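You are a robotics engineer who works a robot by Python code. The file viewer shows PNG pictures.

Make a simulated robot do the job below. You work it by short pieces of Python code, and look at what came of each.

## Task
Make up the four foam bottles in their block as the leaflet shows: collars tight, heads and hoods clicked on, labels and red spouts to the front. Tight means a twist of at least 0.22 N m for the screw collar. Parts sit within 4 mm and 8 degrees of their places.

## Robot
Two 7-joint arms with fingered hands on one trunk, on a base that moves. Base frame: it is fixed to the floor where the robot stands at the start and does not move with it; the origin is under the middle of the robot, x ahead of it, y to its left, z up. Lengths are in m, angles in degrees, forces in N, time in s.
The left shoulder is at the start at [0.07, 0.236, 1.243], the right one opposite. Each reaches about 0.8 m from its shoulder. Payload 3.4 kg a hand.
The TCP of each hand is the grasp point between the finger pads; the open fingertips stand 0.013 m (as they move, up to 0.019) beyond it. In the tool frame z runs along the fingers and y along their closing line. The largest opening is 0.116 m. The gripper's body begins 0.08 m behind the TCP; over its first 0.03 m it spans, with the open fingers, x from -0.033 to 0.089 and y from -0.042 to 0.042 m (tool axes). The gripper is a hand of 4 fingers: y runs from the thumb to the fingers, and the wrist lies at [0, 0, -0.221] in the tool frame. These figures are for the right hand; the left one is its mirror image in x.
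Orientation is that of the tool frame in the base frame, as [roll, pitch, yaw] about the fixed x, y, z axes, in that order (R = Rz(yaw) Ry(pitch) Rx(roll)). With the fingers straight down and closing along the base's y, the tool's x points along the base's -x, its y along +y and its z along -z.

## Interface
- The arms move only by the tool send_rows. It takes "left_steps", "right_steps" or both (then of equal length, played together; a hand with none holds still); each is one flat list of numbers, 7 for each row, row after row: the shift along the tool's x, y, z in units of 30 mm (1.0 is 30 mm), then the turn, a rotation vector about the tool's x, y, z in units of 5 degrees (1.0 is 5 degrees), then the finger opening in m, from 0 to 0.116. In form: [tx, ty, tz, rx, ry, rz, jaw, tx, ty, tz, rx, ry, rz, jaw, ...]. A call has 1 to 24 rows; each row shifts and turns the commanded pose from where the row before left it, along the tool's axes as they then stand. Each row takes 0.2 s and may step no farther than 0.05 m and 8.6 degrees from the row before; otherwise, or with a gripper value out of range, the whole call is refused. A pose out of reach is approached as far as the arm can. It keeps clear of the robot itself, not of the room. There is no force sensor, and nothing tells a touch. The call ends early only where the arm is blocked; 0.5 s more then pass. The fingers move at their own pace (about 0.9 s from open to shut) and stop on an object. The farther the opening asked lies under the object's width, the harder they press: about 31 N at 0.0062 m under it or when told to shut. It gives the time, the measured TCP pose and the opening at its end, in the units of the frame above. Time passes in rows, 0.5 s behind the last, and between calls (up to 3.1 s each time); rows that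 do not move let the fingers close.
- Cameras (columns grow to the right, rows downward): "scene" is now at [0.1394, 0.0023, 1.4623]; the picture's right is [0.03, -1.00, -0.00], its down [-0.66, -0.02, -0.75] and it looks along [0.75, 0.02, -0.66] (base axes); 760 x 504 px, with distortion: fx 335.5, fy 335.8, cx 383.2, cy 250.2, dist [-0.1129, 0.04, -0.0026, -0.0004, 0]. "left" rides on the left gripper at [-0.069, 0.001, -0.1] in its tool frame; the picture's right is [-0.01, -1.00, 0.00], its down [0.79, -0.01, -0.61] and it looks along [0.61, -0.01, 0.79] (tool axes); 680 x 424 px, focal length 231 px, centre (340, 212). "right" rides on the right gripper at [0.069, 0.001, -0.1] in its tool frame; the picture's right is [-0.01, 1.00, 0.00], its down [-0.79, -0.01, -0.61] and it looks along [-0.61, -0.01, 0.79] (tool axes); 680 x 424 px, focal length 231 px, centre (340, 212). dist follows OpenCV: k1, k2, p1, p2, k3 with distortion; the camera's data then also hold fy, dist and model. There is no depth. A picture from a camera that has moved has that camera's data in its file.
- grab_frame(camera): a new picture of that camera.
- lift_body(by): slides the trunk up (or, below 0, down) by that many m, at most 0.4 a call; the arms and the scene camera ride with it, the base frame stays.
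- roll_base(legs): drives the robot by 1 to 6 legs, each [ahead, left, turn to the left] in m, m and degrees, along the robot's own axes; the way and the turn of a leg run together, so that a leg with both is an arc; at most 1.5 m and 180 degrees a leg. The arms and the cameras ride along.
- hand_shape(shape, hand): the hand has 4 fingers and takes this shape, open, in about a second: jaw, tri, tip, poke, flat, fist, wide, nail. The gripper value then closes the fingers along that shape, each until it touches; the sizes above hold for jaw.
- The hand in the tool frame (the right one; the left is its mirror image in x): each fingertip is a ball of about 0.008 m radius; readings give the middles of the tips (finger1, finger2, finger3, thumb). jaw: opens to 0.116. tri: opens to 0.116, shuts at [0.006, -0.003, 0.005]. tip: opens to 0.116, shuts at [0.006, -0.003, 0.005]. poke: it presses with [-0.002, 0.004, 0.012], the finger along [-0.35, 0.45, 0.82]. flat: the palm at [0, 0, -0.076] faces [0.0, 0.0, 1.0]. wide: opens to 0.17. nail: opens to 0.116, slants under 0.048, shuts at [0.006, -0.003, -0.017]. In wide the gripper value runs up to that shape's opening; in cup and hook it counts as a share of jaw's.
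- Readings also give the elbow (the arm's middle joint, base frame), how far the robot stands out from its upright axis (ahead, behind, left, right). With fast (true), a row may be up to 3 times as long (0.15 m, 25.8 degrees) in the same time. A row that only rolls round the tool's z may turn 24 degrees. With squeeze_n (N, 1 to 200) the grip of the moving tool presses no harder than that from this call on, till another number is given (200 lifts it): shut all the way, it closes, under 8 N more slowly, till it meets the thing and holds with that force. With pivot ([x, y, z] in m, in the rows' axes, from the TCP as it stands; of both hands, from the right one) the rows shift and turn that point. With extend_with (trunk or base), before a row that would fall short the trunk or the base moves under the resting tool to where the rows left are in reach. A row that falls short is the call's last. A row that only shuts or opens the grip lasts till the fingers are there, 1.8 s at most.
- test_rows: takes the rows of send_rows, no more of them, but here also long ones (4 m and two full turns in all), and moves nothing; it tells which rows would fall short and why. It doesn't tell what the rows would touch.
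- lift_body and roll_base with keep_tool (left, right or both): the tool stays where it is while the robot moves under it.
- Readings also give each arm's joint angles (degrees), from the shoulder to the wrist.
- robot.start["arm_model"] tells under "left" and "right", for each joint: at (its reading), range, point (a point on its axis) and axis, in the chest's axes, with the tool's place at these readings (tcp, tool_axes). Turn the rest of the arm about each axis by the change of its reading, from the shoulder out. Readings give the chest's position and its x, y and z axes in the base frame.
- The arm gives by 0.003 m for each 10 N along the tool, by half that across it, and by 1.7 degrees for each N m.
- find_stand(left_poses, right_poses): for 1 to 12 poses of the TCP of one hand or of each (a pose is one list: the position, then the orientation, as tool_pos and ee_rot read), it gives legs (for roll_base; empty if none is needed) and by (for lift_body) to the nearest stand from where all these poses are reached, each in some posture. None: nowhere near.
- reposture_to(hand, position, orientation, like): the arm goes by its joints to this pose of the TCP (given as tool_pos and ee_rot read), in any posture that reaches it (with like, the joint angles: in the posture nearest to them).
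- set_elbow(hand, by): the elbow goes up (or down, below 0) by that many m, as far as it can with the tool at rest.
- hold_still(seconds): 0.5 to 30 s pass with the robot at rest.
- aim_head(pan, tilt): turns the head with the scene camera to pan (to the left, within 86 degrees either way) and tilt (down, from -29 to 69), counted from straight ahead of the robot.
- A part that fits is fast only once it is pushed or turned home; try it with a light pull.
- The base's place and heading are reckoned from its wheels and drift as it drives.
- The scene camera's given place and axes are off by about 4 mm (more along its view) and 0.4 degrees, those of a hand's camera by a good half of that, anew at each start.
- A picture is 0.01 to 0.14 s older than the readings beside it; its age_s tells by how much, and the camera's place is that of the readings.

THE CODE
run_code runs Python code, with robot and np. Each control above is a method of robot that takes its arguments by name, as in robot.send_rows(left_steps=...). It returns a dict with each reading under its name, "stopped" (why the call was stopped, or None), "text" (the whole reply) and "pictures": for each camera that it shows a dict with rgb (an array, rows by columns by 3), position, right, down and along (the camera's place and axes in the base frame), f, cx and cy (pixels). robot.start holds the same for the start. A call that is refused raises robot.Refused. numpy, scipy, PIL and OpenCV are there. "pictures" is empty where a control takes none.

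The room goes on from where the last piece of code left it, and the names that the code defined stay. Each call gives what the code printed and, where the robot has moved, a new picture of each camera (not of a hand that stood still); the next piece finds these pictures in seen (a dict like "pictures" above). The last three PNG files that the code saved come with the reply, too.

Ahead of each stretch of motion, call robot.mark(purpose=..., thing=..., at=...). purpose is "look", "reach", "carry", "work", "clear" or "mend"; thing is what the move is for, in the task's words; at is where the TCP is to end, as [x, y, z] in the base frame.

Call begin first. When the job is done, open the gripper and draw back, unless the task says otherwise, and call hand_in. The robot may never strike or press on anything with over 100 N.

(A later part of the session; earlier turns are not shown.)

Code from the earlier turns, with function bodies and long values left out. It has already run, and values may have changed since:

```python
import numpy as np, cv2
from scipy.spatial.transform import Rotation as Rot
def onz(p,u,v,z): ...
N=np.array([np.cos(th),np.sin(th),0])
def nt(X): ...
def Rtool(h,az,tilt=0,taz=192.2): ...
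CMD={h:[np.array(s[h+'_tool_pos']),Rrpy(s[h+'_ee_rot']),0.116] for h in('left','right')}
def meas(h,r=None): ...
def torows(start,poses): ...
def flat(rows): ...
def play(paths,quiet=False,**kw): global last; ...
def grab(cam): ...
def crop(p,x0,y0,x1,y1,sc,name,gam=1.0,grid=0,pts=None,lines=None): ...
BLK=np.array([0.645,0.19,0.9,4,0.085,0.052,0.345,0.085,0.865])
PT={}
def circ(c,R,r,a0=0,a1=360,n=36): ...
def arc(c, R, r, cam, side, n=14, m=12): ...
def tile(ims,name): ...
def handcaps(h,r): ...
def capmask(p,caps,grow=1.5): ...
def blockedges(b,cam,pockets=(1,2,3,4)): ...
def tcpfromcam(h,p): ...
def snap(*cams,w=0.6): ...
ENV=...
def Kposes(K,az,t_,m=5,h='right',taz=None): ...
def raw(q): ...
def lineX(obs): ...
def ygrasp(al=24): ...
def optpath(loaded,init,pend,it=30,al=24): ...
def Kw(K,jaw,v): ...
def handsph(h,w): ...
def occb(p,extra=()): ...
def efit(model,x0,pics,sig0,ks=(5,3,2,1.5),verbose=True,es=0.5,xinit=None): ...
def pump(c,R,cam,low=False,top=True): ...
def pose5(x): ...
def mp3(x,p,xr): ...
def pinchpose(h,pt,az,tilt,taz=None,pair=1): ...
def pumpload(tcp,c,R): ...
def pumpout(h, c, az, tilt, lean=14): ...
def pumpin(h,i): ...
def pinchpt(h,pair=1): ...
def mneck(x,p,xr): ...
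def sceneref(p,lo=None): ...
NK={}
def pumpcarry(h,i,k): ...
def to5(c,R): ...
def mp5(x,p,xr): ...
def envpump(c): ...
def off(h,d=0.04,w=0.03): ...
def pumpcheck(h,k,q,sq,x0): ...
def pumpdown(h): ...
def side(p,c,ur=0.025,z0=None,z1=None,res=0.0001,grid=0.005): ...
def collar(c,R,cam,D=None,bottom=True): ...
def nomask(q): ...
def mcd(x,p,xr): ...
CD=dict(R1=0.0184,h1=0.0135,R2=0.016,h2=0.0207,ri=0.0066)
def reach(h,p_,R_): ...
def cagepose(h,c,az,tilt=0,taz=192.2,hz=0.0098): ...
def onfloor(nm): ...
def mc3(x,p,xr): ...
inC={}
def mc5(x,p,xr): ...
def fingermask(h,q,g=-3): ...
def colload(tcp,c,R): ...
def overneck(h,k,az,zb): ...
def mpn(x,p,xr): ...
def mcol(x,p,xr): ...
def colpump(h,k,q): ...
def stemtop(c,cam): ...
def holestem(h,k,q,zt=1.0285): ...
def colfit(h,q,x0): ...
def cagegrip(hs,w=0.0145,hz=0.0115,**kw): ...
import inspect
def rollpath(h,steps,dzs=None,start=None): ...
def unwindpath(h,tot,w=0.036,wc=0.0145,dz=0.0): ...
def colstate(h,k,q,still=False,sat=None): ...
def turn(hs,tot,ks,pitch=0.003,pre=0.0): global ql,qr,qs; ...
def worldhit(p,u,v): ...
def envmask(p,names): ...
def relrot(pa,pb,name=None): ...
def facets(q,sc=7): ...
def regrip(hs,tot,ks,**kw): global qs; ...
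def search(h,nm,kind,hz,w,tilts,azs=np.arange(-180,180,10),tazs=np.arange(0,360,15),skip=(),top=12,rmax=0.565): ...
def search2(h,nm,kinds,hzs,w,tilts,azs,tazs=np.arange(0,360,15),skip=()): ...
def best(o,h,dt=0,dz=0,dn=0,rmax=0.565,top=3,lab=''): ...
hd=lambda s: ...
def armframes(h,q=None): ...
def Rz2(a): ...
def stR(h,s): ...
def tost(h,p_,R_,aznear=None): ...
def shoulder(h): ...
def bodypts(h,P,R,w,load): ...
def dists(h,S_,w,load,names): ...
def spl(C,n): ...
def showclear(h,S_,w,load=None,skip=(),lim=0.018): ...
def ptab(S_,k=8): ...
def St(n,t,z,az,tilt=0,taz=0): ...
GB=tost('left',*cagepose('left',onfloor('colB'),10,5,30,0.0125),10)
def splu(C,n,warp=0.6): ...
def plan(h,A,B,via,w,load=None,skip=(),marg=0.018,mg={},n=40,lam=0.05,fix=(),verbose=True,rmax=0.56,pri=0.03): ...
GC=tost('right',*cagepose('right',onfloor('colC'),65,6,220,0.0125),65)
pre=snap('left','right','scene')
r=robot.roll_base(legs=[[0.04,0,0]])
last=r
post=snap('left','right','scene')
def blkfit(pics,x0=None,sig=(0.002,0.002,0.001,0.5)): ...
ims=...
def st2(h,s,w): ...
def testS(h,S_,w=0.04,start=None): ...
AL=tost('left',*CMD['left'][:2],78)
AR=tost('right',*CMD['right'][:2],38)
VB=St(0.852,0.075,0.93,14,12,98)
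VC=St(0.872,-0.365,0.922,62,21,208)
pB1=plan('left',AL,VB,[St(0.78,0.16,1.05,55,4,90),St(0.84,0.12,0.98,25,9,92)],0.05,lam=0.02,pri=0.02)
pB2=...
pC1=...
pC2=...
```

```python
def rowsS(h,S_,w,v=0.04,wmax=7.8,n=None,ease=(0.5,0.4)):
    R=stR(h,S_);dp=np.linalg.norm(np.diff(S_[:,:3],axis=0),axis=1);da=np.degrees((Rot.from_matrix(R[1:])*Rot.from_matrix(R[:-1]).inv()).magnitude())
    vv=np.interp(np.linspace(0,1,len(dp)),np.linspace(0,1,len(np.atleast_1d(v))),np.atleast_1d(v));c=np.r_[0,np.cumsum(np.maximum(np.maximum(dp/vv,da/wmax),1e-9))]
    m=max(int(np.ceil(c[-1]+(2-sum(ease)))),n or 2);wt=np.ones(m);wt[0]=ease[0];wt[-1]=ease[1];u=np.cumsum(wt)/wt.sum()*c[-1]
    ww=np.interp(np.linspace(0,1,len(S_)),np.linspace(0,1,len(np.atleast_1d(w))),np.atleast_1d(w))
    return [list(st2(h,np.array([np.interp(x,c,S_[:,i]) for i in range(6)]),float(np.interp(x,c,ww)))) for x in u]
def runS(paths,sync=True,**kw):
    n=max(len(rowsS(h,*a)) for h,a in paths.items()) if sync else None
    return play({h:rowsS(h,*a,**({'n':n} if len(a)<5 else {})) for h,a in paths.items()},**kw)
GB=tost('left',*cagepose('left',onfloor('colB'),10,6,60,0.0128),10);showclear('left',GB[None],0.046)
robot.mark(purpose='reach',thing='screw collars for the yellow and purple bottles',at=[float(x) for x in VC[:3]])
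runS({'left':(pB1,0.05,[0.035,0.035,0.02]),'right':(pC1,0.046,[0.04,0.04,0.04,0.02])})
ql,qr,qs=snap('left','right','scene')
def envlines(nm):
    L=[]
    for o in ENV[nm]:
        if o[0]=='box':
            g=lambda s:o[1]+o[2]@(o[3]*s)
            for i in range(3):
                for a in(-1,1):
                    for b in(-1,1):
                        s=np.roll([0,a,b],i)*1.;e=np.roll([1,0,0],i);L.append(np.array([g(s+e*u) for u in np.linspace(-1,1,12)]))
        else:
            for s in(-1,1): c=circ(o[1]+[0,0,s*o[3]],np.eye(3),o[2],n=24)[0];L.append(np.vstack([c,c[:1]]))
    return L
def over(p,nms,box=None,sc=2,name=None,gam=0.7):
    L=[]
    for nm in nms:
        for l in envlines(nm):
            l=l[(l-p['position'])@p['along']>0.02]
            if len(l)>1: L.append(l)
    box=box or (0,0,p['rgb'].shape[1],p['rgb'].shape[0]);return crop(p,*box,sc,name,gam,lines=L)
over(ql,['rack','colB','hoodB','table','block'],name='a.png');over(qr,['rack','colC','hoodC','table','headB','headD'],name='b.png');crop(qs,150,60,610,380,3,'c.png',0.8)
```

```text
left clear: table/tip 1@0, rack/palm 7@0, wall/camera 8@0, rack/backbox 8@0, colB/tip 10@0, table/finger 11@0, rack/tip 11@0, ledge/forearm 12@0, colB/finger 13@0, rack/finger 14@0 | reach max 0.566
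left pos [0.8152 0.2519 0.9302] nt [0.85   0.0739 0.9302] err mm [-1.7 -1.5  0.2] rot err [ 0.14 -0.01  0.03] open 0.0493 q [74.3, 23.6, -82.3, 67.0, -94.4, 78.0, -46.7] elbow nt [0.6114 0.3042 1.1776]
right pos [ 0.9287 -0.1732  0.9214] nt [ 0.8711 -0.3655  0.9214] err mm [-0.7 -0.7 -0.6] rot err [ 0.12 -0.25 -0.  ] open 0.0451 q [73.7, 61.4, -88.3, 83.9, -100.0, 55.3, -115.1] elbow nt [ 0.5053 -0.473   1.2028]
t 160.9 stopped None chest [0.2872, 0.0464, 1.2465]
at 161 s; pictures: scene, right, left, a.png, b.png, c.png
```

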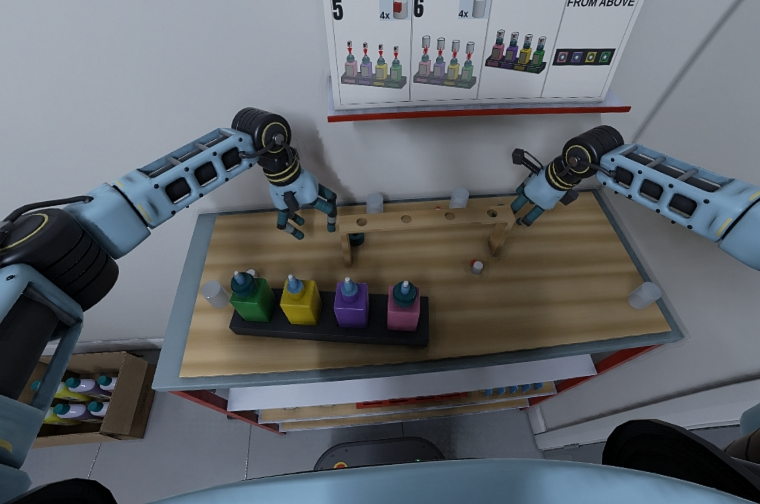

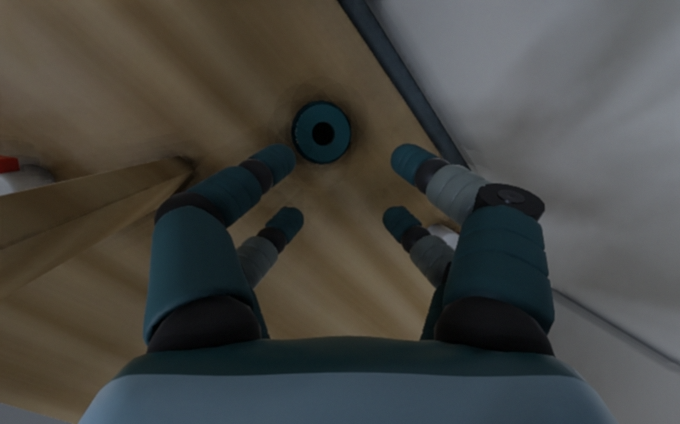

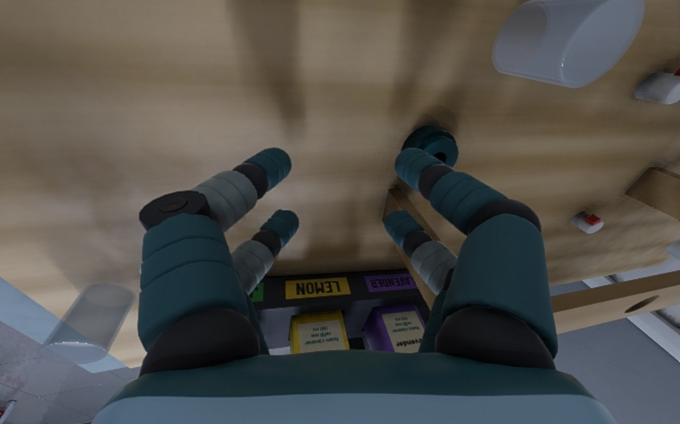

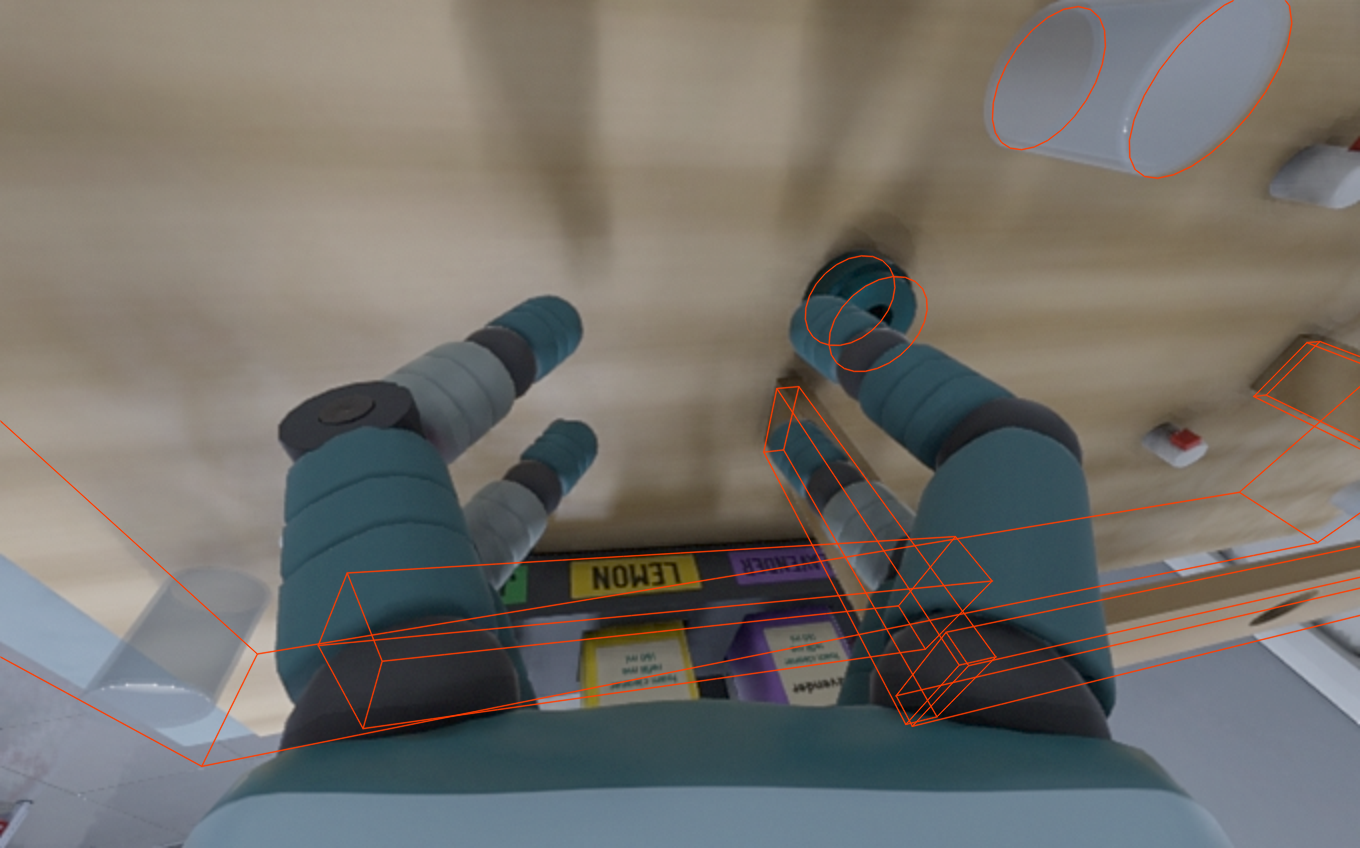

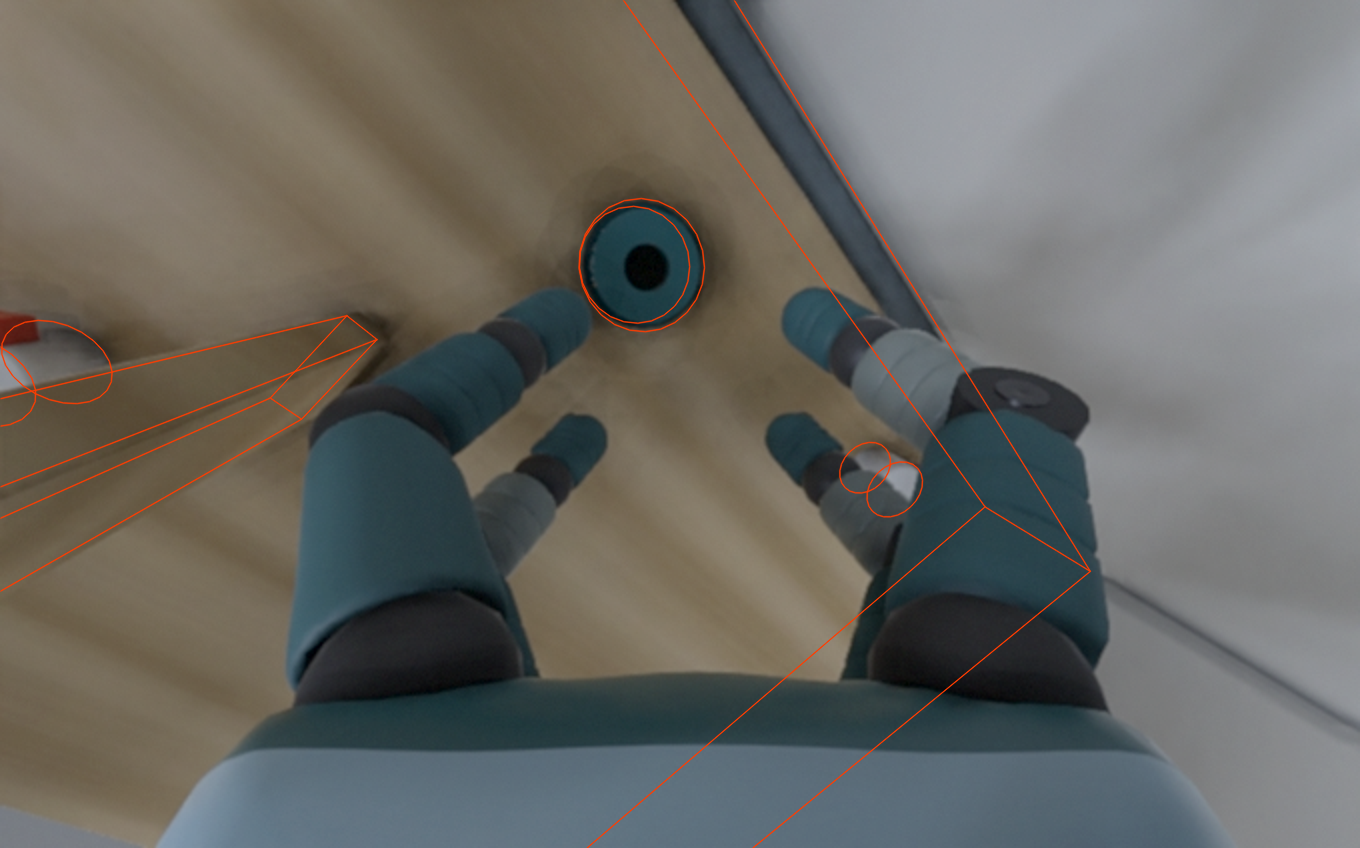

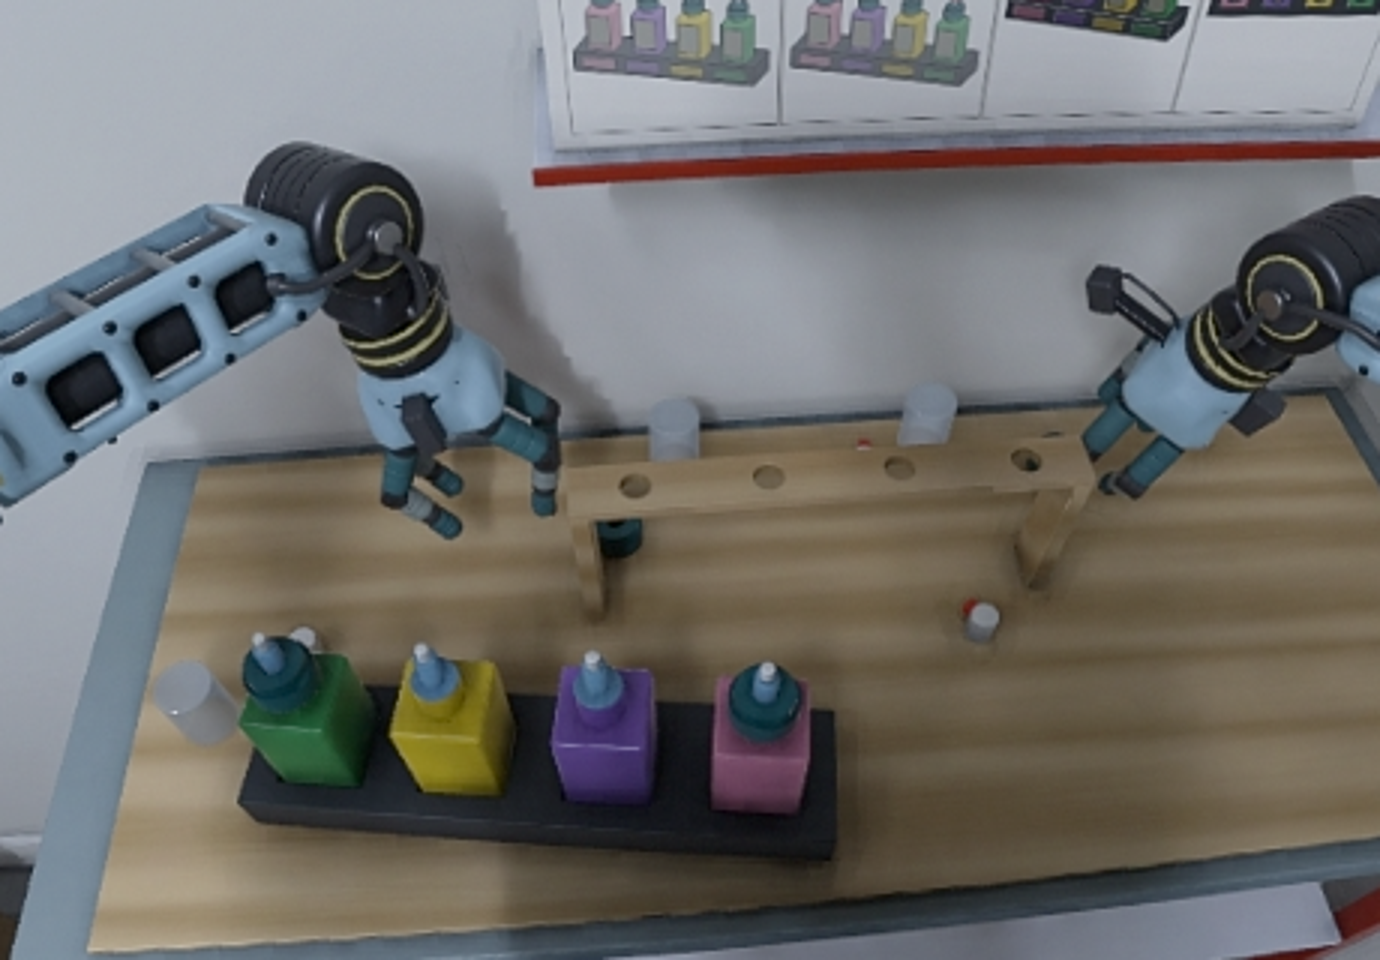

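```python
VIEW1=(ql,qr,qs)
mL=dict(ql);mL['mask']=capmask(ql,handcaps('left',last)[:8],-3)
xB=efit(lambda x,p,xr:collar(x[:3],np.eye(3),p['position'])+[arc(x[:3]+[0,0,CD['h1']],np.eye(3),CD['R1'],p['position'],-1,12,10)],onfloor('colB'),[mL],[.003,.003,.0007],ks=(5,4,3,2,1.5))
mC=lambda x,p,xr:[circ(x+[0,0,CD['h2']],np.eye(3),CD['ri'],n=14),circ(x+[0,0,CD['h1']],np.eye(3),CD['R1'],n=28)]
xC=efit(mC,onfloor('colC'),[nomask(qr)],[.003,.003,.0007],ks=(4,3,2,1.5))
print(nt(xB),nt(onfloor('colB')),nt(xC),nt(onfloor('colC')))
tile([crop(ql,370,110,480,230,7,None,0.5,grid=10,pts=np.vstack([a for a,b in collar(xB,np.eye(3),ql['position'])])),crop(qr,275,85,370,180,7,None,0.5,pts=np.vstack([a for a,b in mC(xC,0,0)]))],'a.png')
crop(ql,470,0,680,120,6,'b.png',1.0,grid=10)
tile([crop(ql,540,150,680,330,5,None,0.7,grid=10),crop(qr,0,130,220,310,4,None,0.5,grid=10)],'c.png')
```

```text
fit [0.8316 0.1776 0.871 ] 
 sd [0.0002 0.0005 0.0006] n 33 med res px 0.19
fit [ 0.9395 -0.1438  0.8716] 
 sd [0.0001 0.0001 0.0004] n 44 med res px 0.15
[ 0.8504 -0.0021  0.871 ] [ 0.8486 -0.0039  0.8715] [ 0.8879 -0.3391  0.8716] [ 0.8872 -0.3385  0.8715]
at 161 s; pictures: a.png, b.png, c.png
```

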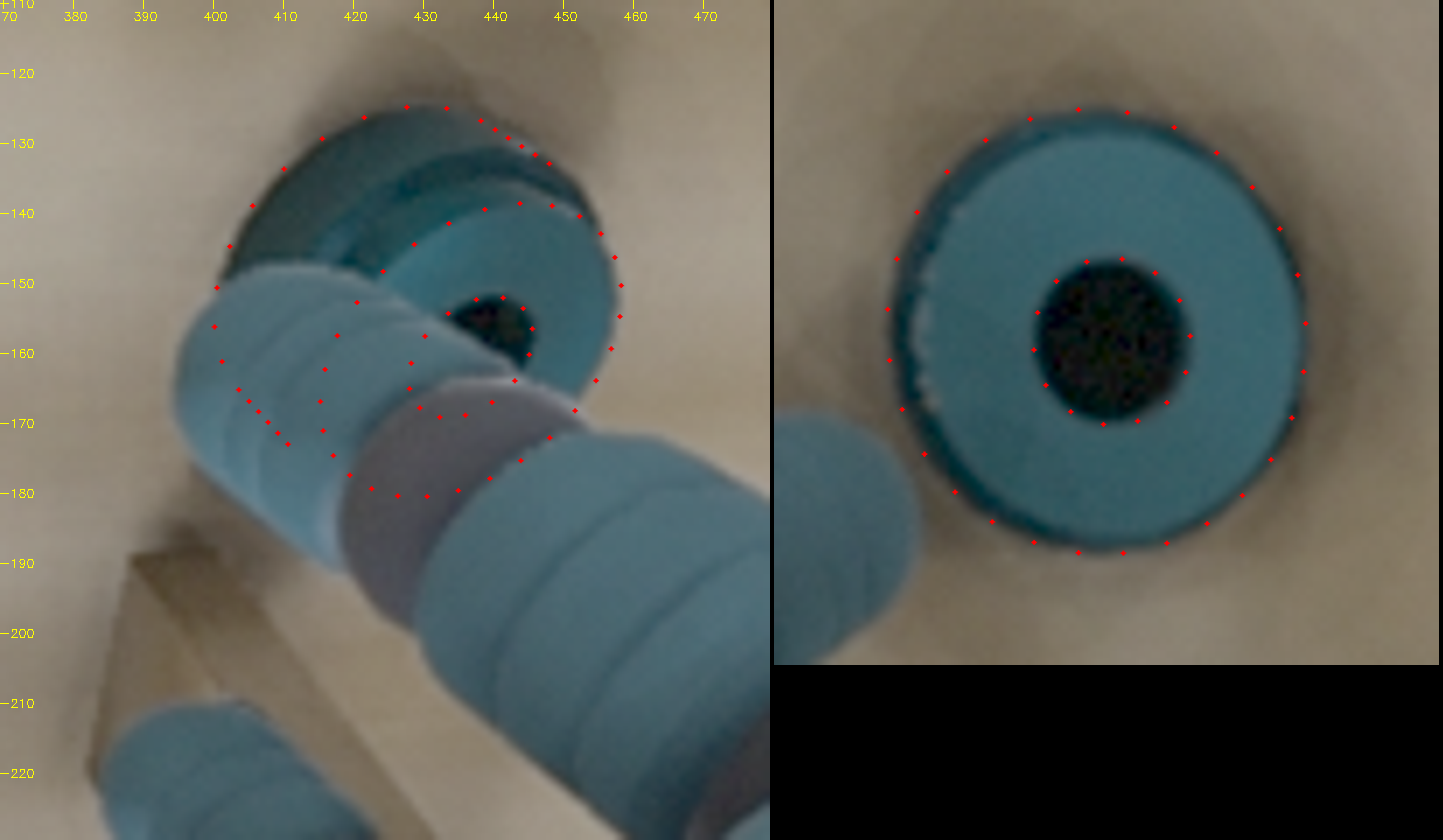

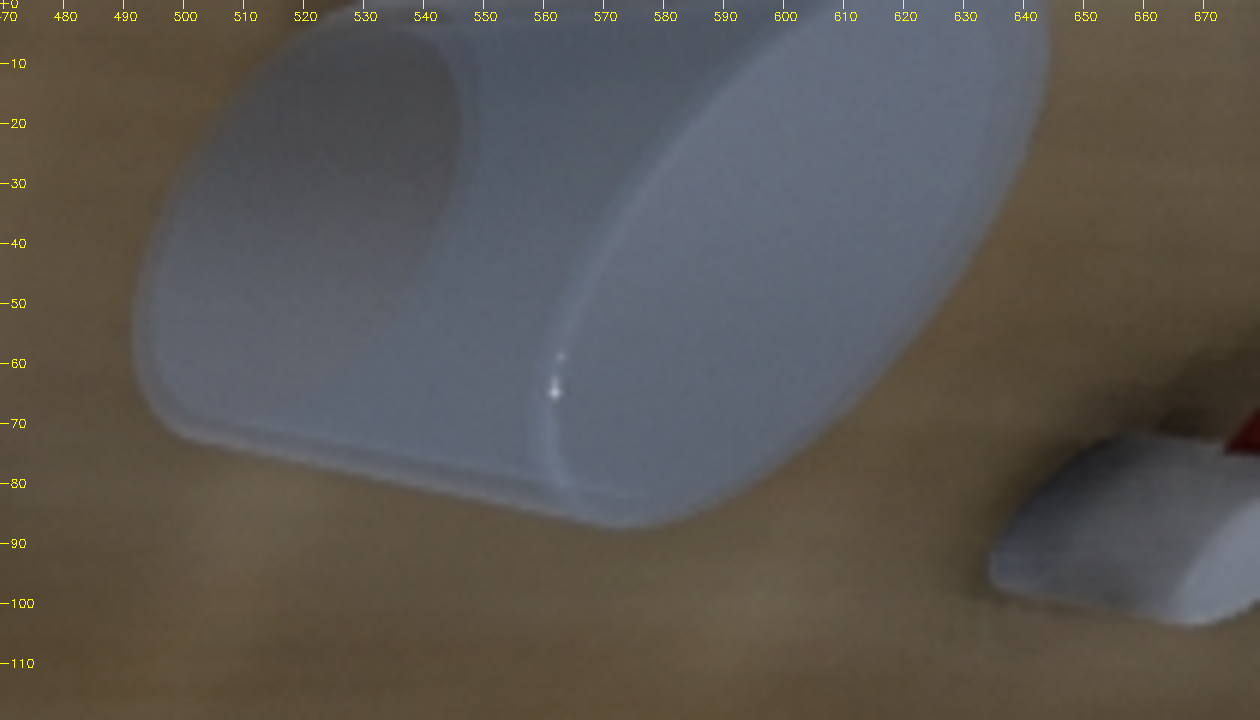

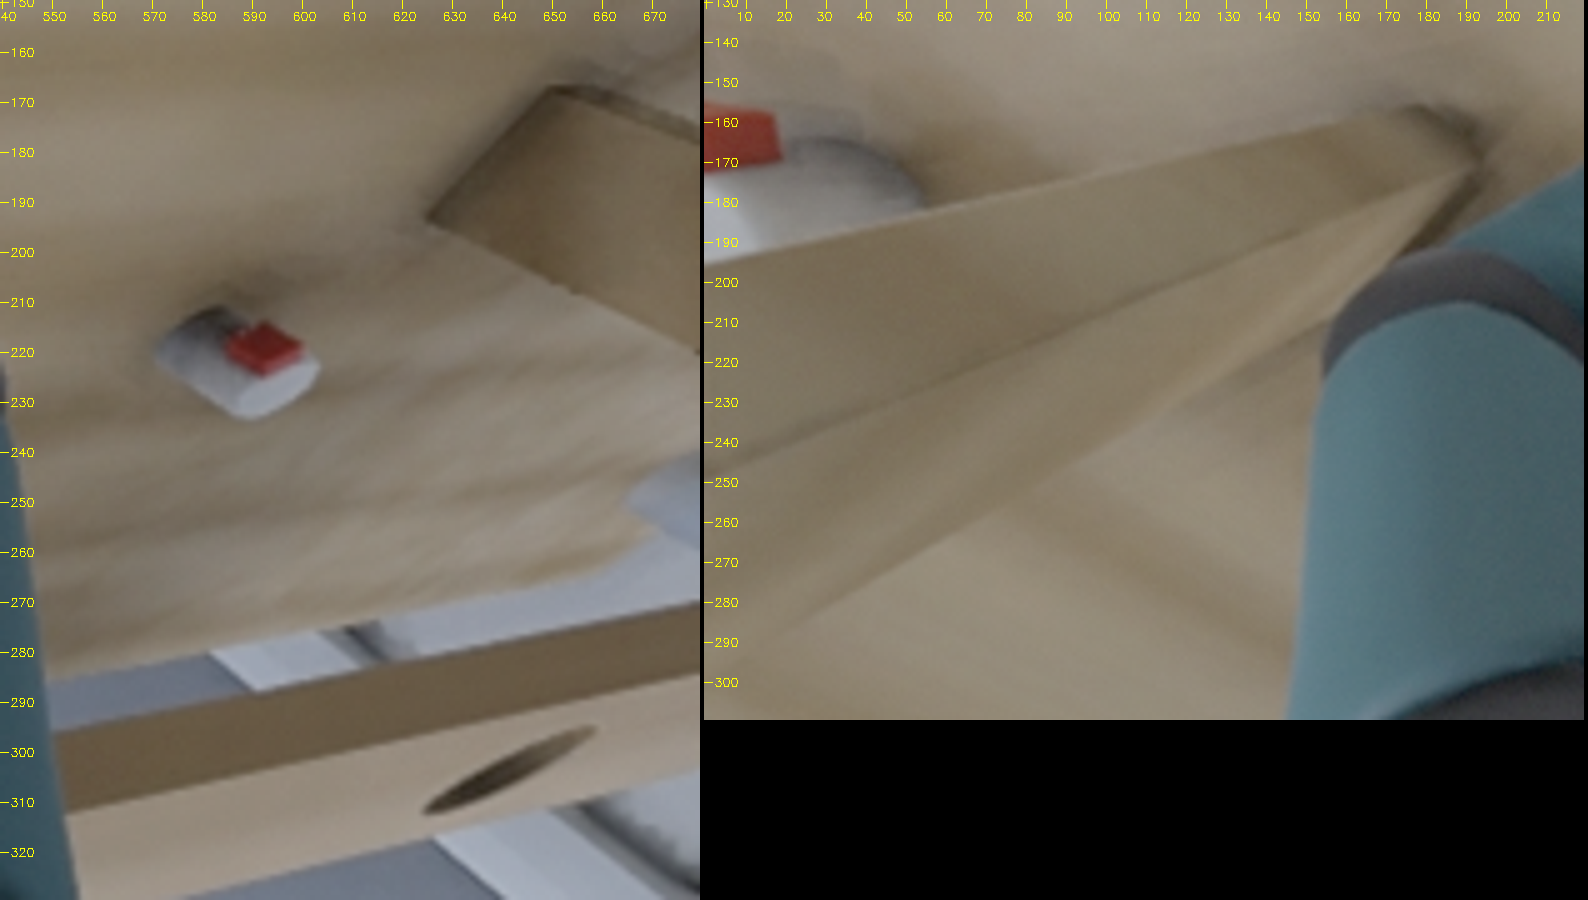

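```python
print('left leg rear corners',nt(onz(ql,388.5,188.5,0.871)),nt(onz(ql,400.5,187.7,0.871)),'front',nt(onz(ql,382,219,0.871)))
print('right leg rear (left cam)',nt(onz(ql,650,166.5,0.871)),'front',nt(onz(ql,625,193,0.871)))
print('right leg rear (right cam)',nt(onz(qr,175,156.5,0.871)),nt(onz(qr,193.5,169,0.871)))
print('rack top rear edge',nt(onz(ql,555,311.5,0.991)),nt(onz(ql,679,284,0.991)),'front edge',nt(onz(ql,600,324,0.991)),'lower rear',nt(onz(ql,555,294.5,0.981)),nt(onz(ql,679,269.7,0.981)))
print('wall foot',nt(onz(qr,368,0,0.871)),nt(onz(qr,470,165,0.871)))
PT['colB'][:2]=xB[:2];PT['colC'][:2]=xC[:2]
for k in('colB','colC'): o=ENV[k][0];ENV[k]=[('cyl',np.r_[PT[k][:2],o[1][2]],o[2],o[3])]
```

```text
left leg rear corners [0.8161 0.0198 0.871 ] [0.8159 0.0088 0.871 ] front [0.7823 0.0201 0.871 ]
right leg rear (left cam) [ 0.8168 -0.2853  0.871 ] front [ 0.782  -0.2863  0.871 ]
right leg rear (right cam) [ 0.813  -0.2888  0.871 ] [ 0.8141 -0.3006  0.871 ]
rack top rear edge [ 0.8206 -0.0158  0.991 ] [ 0.8208 -0.0987  0.991 ] front edge [ 0.7841 -0.0787  0.991 ] lower rear [ 0.8144 -0.0321  0.981 ] [ 0.8138 -0.1271  0.981 ]
wall foot [ 0.9608 -0.3059  0.871 ] [ 0.9604 -0.4391  0.871 ]
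at 161 s; pictures: none, as the robot has not moved
```

```python
ENV['rack']=[(o[0],o[1]+0.0012*np.r_[N[:2],0],o[2],o[3]) for o in ENV['rack']]
o=ENV['wall'][0];ENV['wall']=[(o[0],o[1]+0.003*np.r_[N[:2],0],o[2],o[3])]
GB=tost('left',*cagepose('left',onfloor('colB')+[0.0005,0,0],10,6,55,0.0132),10)
GC=tost('right',*cagepose('right',onfloor('colC'),65,6,220,0.0132),65)
VB=tost('left',*CMD['left'][:2],14);VC=tost('right',*CMD['right'][:2],62)
pB2=splu(np.array([VB,St(0.853,0.03,0.911,10,14,86),St(0.8515,0.002,0.906,10,14,83),St(0.851,-0.002,0.899,10,10,72),GB]),100,0);showclear('left',pB2,0.048)
pC2=plan('right',VC,GC,[St(0.883,-0.343,0.910,64,14,210),St(0.888,-0.339,0.9,65,10,215)],0.046,mg={'colC':0.007,'table':0.006},lam=0.01,pri=0.01)
runS({'left':(pB2,[0.05,0.05,0.044],[0.02,0.014,0.008]),'right':(pC2,[0.046,0.046,0.042],0.012)})
ql,qr,qs=snap('left','right','scene')
ims=[]
for h,q,nm in(('left',ql,'colB'),('right',qr,'colC')):
    x=colfit(h,q,onfloor(nm));inC[h]=((x,np.eye(3)),q);print(h,x,'grip point in tool',np.round((x+[0,0,0.0115]-q['tcp'][0])@q['tcp'][1]*1000,1))
    ims.append(crop(q,260,110,430,280,4,None,0.55,pts=np.vstack([a for a,b in collar(x,np.eye(3),q['position'])])))
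tile(ims,'a.png');crop(qs,220,90,640,300,3,'c.png',0.8)
```

```text
left clear: table/tip 1@99, wall/camera 7@75, ledge/wrist 9@77, rack/palm 9@99, rack/backbox 9@99, colB/tip 10@64, rack/finger 10@31, rack/tip 11@34, table/finger 11@99, ledge/forearm 12@96, colB/finger 14@99 | reach max 0.569
right clear: table/tip 2@99, colC/tip 7@76, ledge/forearm 10@99, table/finger 12@99, colC/finger 13@90, wall/finger 14@99, ledge/wrist 16@0, rack/finger 18@18 | reach max 0.537
left pos [0.8302 0.1768 0.8895] nt [ 0.8488 -0.0026  0.8895] err mm [-2.2 -1.2  0.3] rot err [-0.01 -0.24  0.06] open 0.0443 q [74.0, -0.7, -87.4, 39.8, -96.7, 79.8, -51.9] elbow nt [0.6221 0.1909 1.1723]
right pos [ 0.9388 -0.146   0.8897] nt [ 0.8867 -0.3411  0.8897] err mm [-0.3 -1.9  0.5] rot err [ 0.03 -0.08  0.07] open 0.0415 q [75.0, 41.8, -89.7, 58.6, -93.5, 69.6, -125.8] elbow nt [ 0.5729 -0.4105  1.1895]
t 163.8 stopped None chest [0.2877, 0.0461, 1.2465]
left [0.8313 0.1761 0.8706] grip point in tool [-0.2 -1.1  7.3]
right [ 0.9394 -0.1438  0.8695] grip point in tool [ 0.2 -0.2  8.5]
at 164 s; pictures: scene, right, left, a.png, c.png
```

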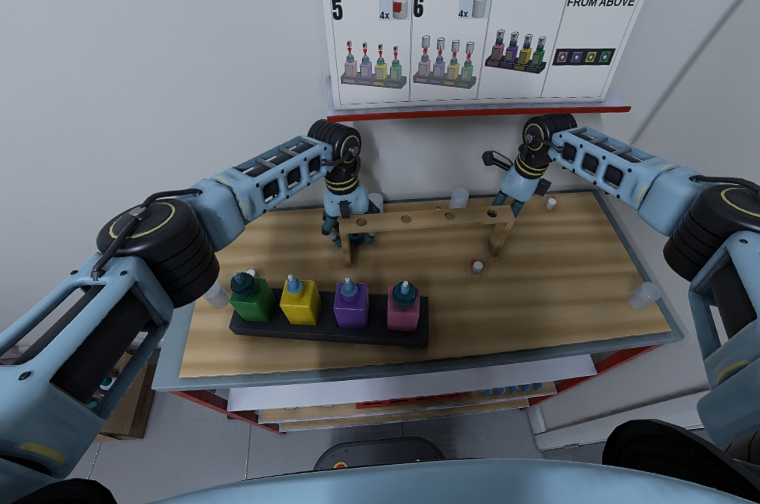

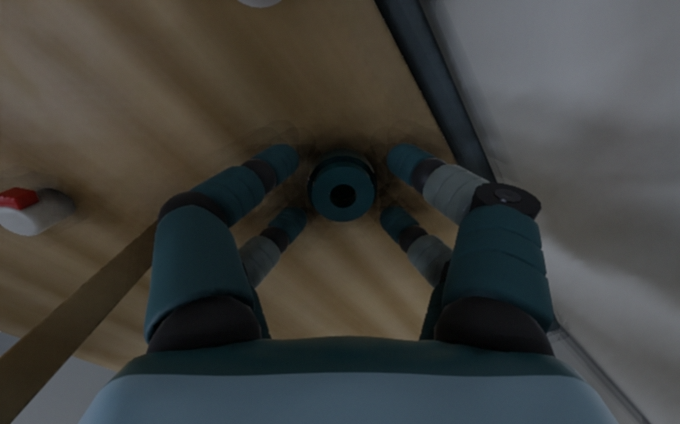

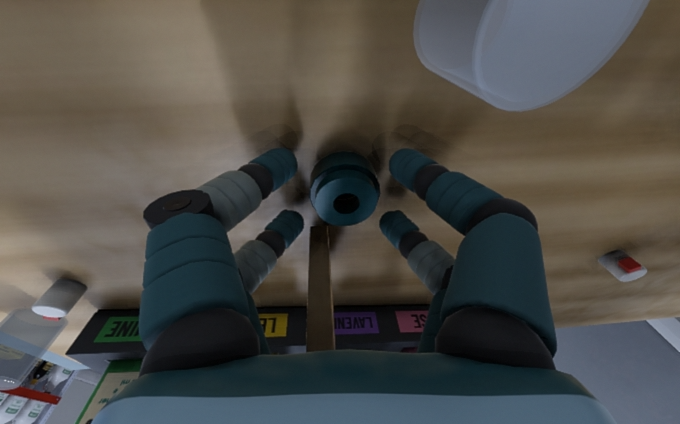

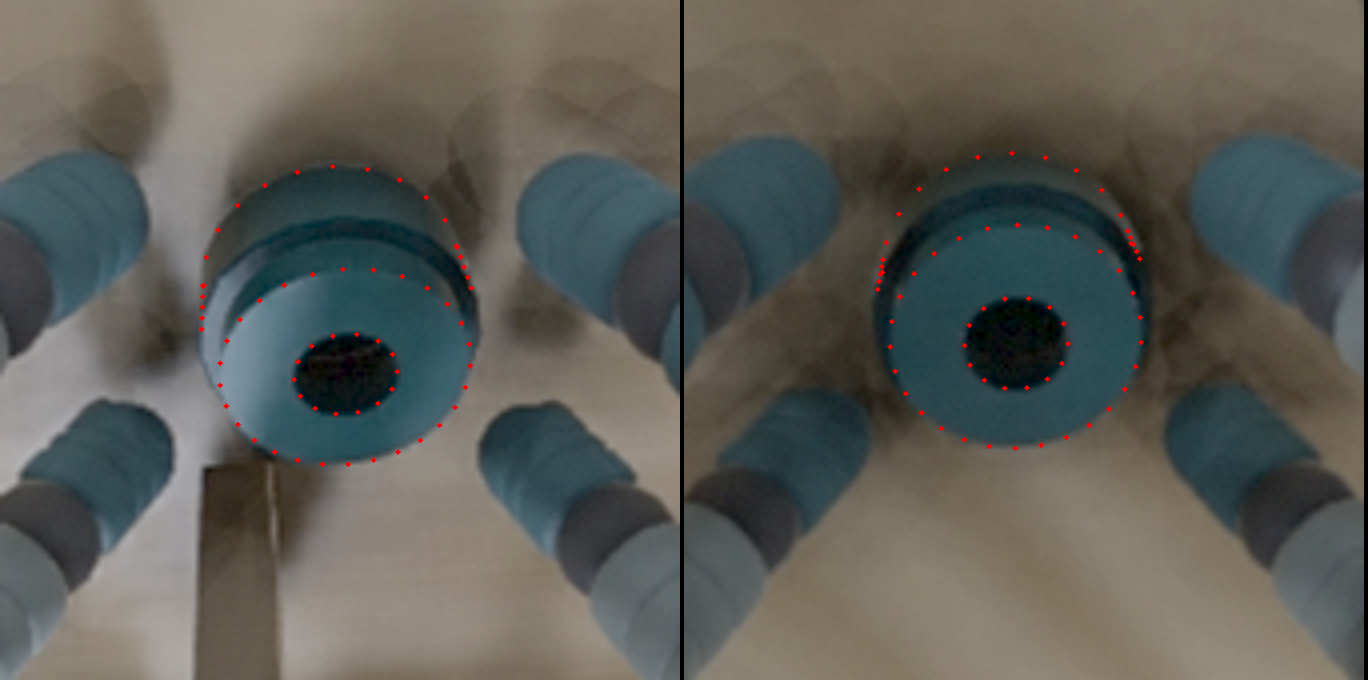

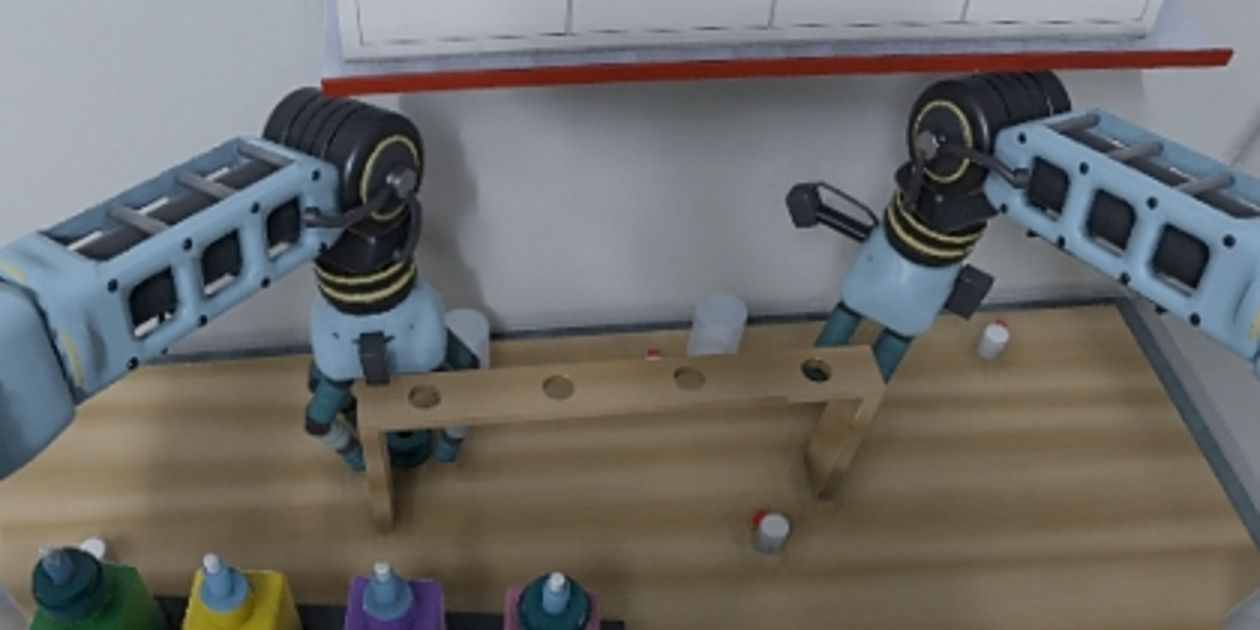

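```python
VIEW2=(ql,qr,qs);P_={}
for h,az,ti,ta,hz in(('left',10,5,55,0.0118),('right',65,3.5,220,0.0112)):
    (c,_),q=inC[h];c=c+CMD[h][0]-q['tcp'][0];p_,R_=cagepose(h,c,az,ti,ta,hz);print(h,np.round((p_-CMD[h][0])*1000,1));showclear(h,tost(h,p_,R_)[None],0.03,skip=('colB','colC'),lim=0.014)
    P_[h]=[[p_,R_,0.032],[p_,R_,0.0145],[p_,R_,0.0145]]
play(P_,squeeze_n=200)
ql,qr,qs=snap('left','right','scene');ims=[]
for h,q in(('left',ql),('right',qr)):
    print(h,last[h+'_fingertips'])
    x=efit(mcol,to5(inC[h][0][0],np.eye(3)),[nomask(q)],[.002,.002,.001,2,2],ks=(6,4,3,2,1.5),verbose=False);inC[h]=(pose5(x),q);print(h,x,'in tool',np.round((x[:3]-q['tcp'][0])@q['tcp'][1]*1000,1))
    ims.append(crop(q,270,120,420,270,4,None,0.55,pts=np.vstack([a for a,b in mcol(x,q,0)])))
tile(ims,'a.png');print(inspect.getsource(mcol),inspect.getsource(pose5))
```

```text
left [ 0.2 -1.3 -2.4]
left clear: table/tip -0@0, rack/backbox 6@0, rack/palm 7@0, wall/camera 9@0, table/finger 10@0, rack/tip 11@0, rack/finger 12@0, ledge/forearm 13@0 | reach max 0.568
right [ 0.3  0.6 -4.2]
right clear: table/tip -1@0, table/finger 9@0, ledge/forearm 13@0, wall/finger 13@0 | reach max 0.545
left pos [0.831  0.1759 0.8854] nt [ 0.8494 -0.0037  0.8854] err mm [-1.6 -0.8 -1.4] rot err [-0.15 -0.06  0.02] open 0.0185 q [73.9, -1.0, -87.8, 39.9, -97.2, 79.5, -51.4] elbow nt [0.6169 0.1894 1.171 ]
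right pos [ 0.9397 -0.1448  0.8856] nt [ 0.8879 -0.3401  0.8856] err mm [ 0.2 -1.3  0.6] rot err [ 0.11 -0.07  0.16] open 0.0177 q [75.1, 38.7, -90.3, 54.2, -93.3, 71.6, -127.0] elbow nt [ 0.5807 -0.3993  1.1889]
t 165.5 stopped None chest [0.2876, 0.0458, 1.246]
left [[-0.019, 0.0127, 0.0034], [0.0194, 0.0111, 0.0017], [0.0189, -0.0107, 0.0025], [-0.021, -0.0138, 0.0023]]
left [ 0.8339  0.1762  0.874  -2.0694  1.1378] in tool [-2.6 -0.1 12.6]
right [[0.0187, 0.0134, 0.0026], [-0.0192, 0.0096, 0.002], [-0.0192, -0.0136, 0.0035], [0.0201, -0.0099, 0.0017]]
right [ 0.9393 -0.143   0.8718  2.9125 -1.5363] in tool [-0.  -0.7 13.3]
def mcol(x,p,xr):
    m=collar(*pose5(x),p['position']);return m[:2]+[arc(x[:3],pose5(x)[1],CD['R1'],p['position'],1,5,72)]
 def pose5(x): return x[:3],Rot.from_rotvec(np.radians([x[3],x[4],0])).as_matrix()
at 165 s; pictures: scene, right, left, a.png
```

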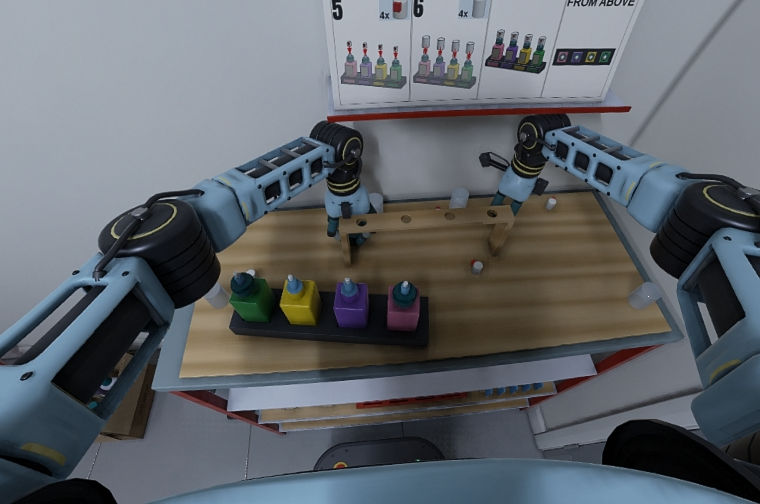

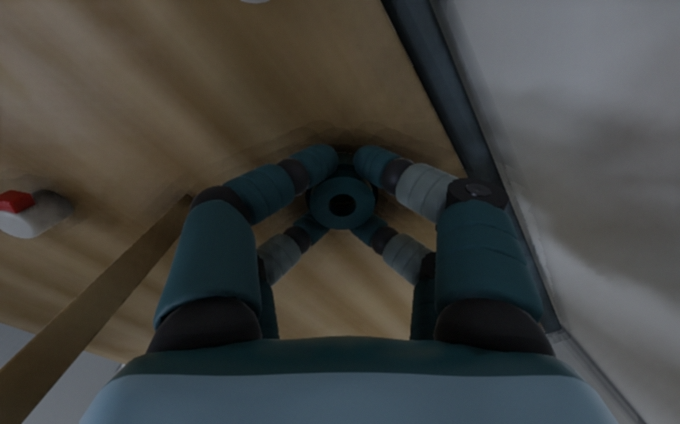

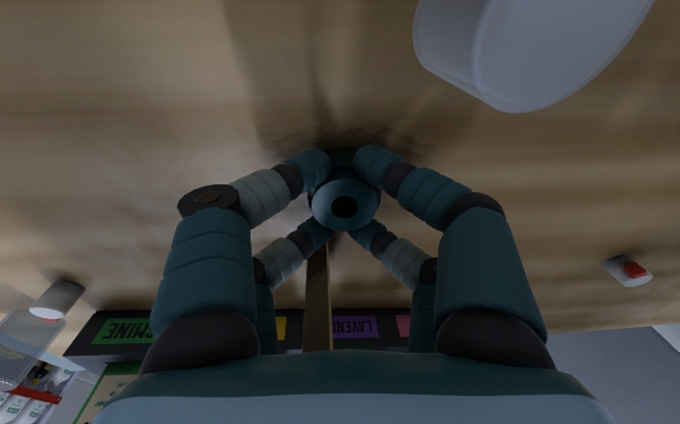

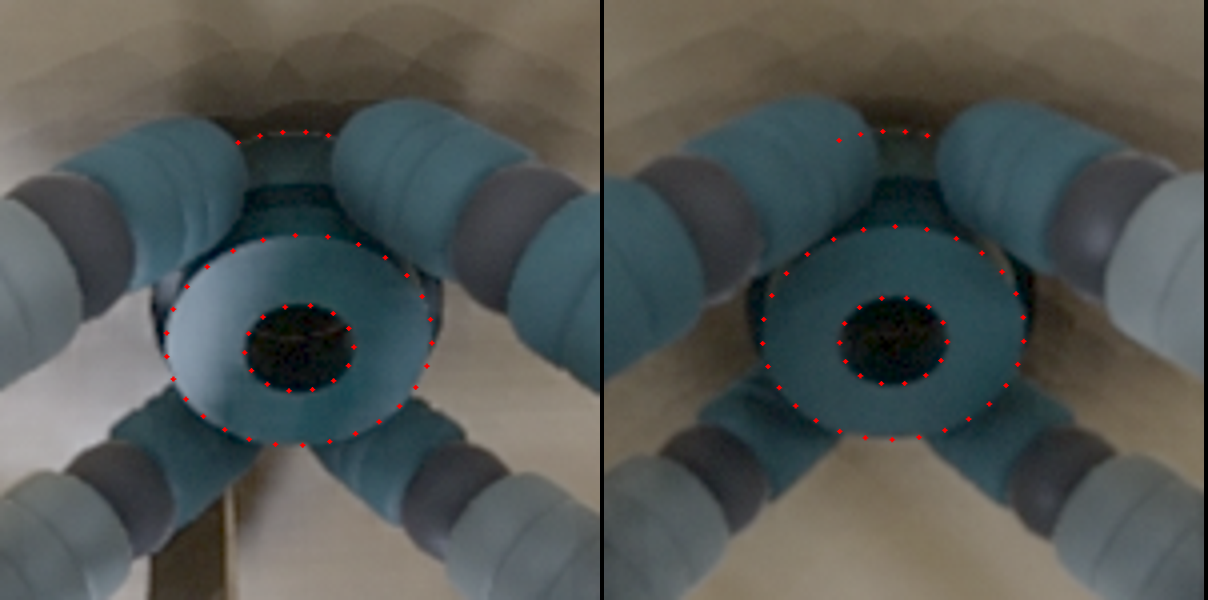

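```python
for k in('colB','colC'): ENV.pop(k,None)
LD={h:colload(inC[h][1]['tcp'],*inC[h][0])[0] for h in inC}
# collar axis in tool; use a compromise between the fitted and the upright pose
AX={h:inC[h][1]['tcp'][1].T@(inC[h][0][1][:,2]+np.array([0,0,1.]))/2 for h in inC};print(AX)
def overpump(h,k,az,zb,f=0.7):
    R=Rtool(h,az);a=R@AX[h];a/=np.linalg.norm(a);R=Rot.from_rotvec(np.cross(a,[0,0,1.])*f).as_matrix()@R
    off_=np.array([0,-0.0004,0.0135]);return np.r_[NK[k][:2],zb]-R@off_,R
AL=tost('left',*CMD['left'][:2],10);AR=tost('right',*CMD['right'][:2],65)
BL=tost('left',*overpump('left',2,100,1.038),100);BR=St(0.665,-0.18,1.06,100)
up=lambda s,dz:s+np.r_[0,0,dz,0,0,0]
pL=plan('left',AL,BL,[up(AL,0.012),St(0.851,0.03,0.90,10,9,80),St(0.85,0.10,0.915,18,10,90),St(0.80,0.12,1.02,50,6,90),St(0.72,0.095,1.08,90,0,0)],0.0145,LD['left'],mg={'table':0.007,'P2':0.008},lam=0.015,pri=0.015,fix=(1,));ptab(pL,12)
pR=plan('right',AR,BR,[up(AR,0.012),St(0.875,-0.36,0.91,64,18,208),St(0.83,-0.385,0.96,64,28,212),St(0.76,-0.34,1.04,72,20,215),St(0.70,-0.24,1.07,90,5,215)],0.0145,LD['right'],mg={'table':0.007},lam=0.015,pri=0.015,fix=(1,),marg=0.022);ptab(pR,12)
testS('left',pL,0.0145);testS('right',pR,0.0145)
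```

```text
{'left': array([ 0.0479, -0.0471, -0.9975]), 'right': array([ 0.0274,  0.0252, -0.9989])}
left clear: table/tip 0@0, table/load 2@0, rack/backbox 6@0, rack/palm 7@0, wall/camera 9@0, rack/tip 10@0, rack/finger 10@0, table/finger 10@0, ledge/forearm 11@1, P2/load 15@99, ledge/wrist 16@6 | reach max 0.568
   nt [ 0.851 -0.003  0.887] az 10 tilt 5.0 taz 55
   nt [0.855 0.021 0.893] az 22 tilt 7.6 taz 98
   nt [0.857 0.051 0.896] az 35 tilt 11.9 taz 114
   nt [0.851 0.077 0.914] az 46 tilt 13.8 taz 118
   nt [0.839 0.096 0.945] az 51 tilt 12.5 taz 116
   nt [0.828 0.109 0.976] az 53 tilt 10.0 taz 111
   nt [0.814 0.118 1.011] az 54 tilt 7.1 taz 101
   nt [0.794 0.12  1.039] az 59 tilt 4.7 taz 88
   nt [0.766 0.115 1.062] az 69 tilt 2.7 taz 74
   nt [0.737 0.108 1.072] az 80 tilt 1.4 taz 70
   nt [0.703 0.099 1.068] az 91 tilt 1.1 taz 122
   nt [0.671 0.091 1.051] az 100 tilt 2.7 taz 144
right clear: table/tip -1@0, table/load -1@0, ledge/forearm 9@1, table/finger 10@0, wall/camera 15@0, wall/finger 15@0 | reach max 0.545
   nt [ 0.888 -0.339  0.885] az 65 tilt 3.5 taz -140
   nt [ 0.875 -0.354  0.895] az 63 tilt 13.6 taz -142
   nt [ 0.861 -0.37   0.924] az 62 tilt 22.1 taz -138
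   nt [ 0.846 -0.38   0.956] az 63 tilt 28.2 taz -136
   nt [ 0.826 -0.384  0.992] az 65 tilt 32.5 taz -135
   nt [ 0.801 -0.368  1.018] az 69 tilt 31.1 taz -135
   nt [ 0.776 -0.339  1.032] az 74 tilt 26.0 taz -136
   nt [ 0.754 -0.31   1.04 ] az 79 tilt 20.8 taz -137
   nt [ 0.731 -0.278  1.047] az 84 tilt 15.2 taz -137
   nt [ 0.71  -0.247  1.052] az 89 tilt 10.2 taz -138
   nt [ 0.687 -0.214  1.057] az 94 tilt 5.0 taz -139
   nt [ 0.665 -0.18   1.06 ] az 100 tilt 0.0 taz 0
left every row is in reach
left fingertips at the last pose, as now bent (base frame): [[0.619, 0.246, 1.047], [0.628, 0.209, 1.049], [0.648, 0.213, 1.05], [0.644, 0.252, 1.049]]
right every row is in reach
right fingertips at the last pose, as now bent (base frame): [[0.696, -0.016, 1.056], [0.699, -0.054, 1.057], [0.676, -0.058, 1.056], [0.673, -0.019, 1.057]]
at 165 s; pictures: scene
```

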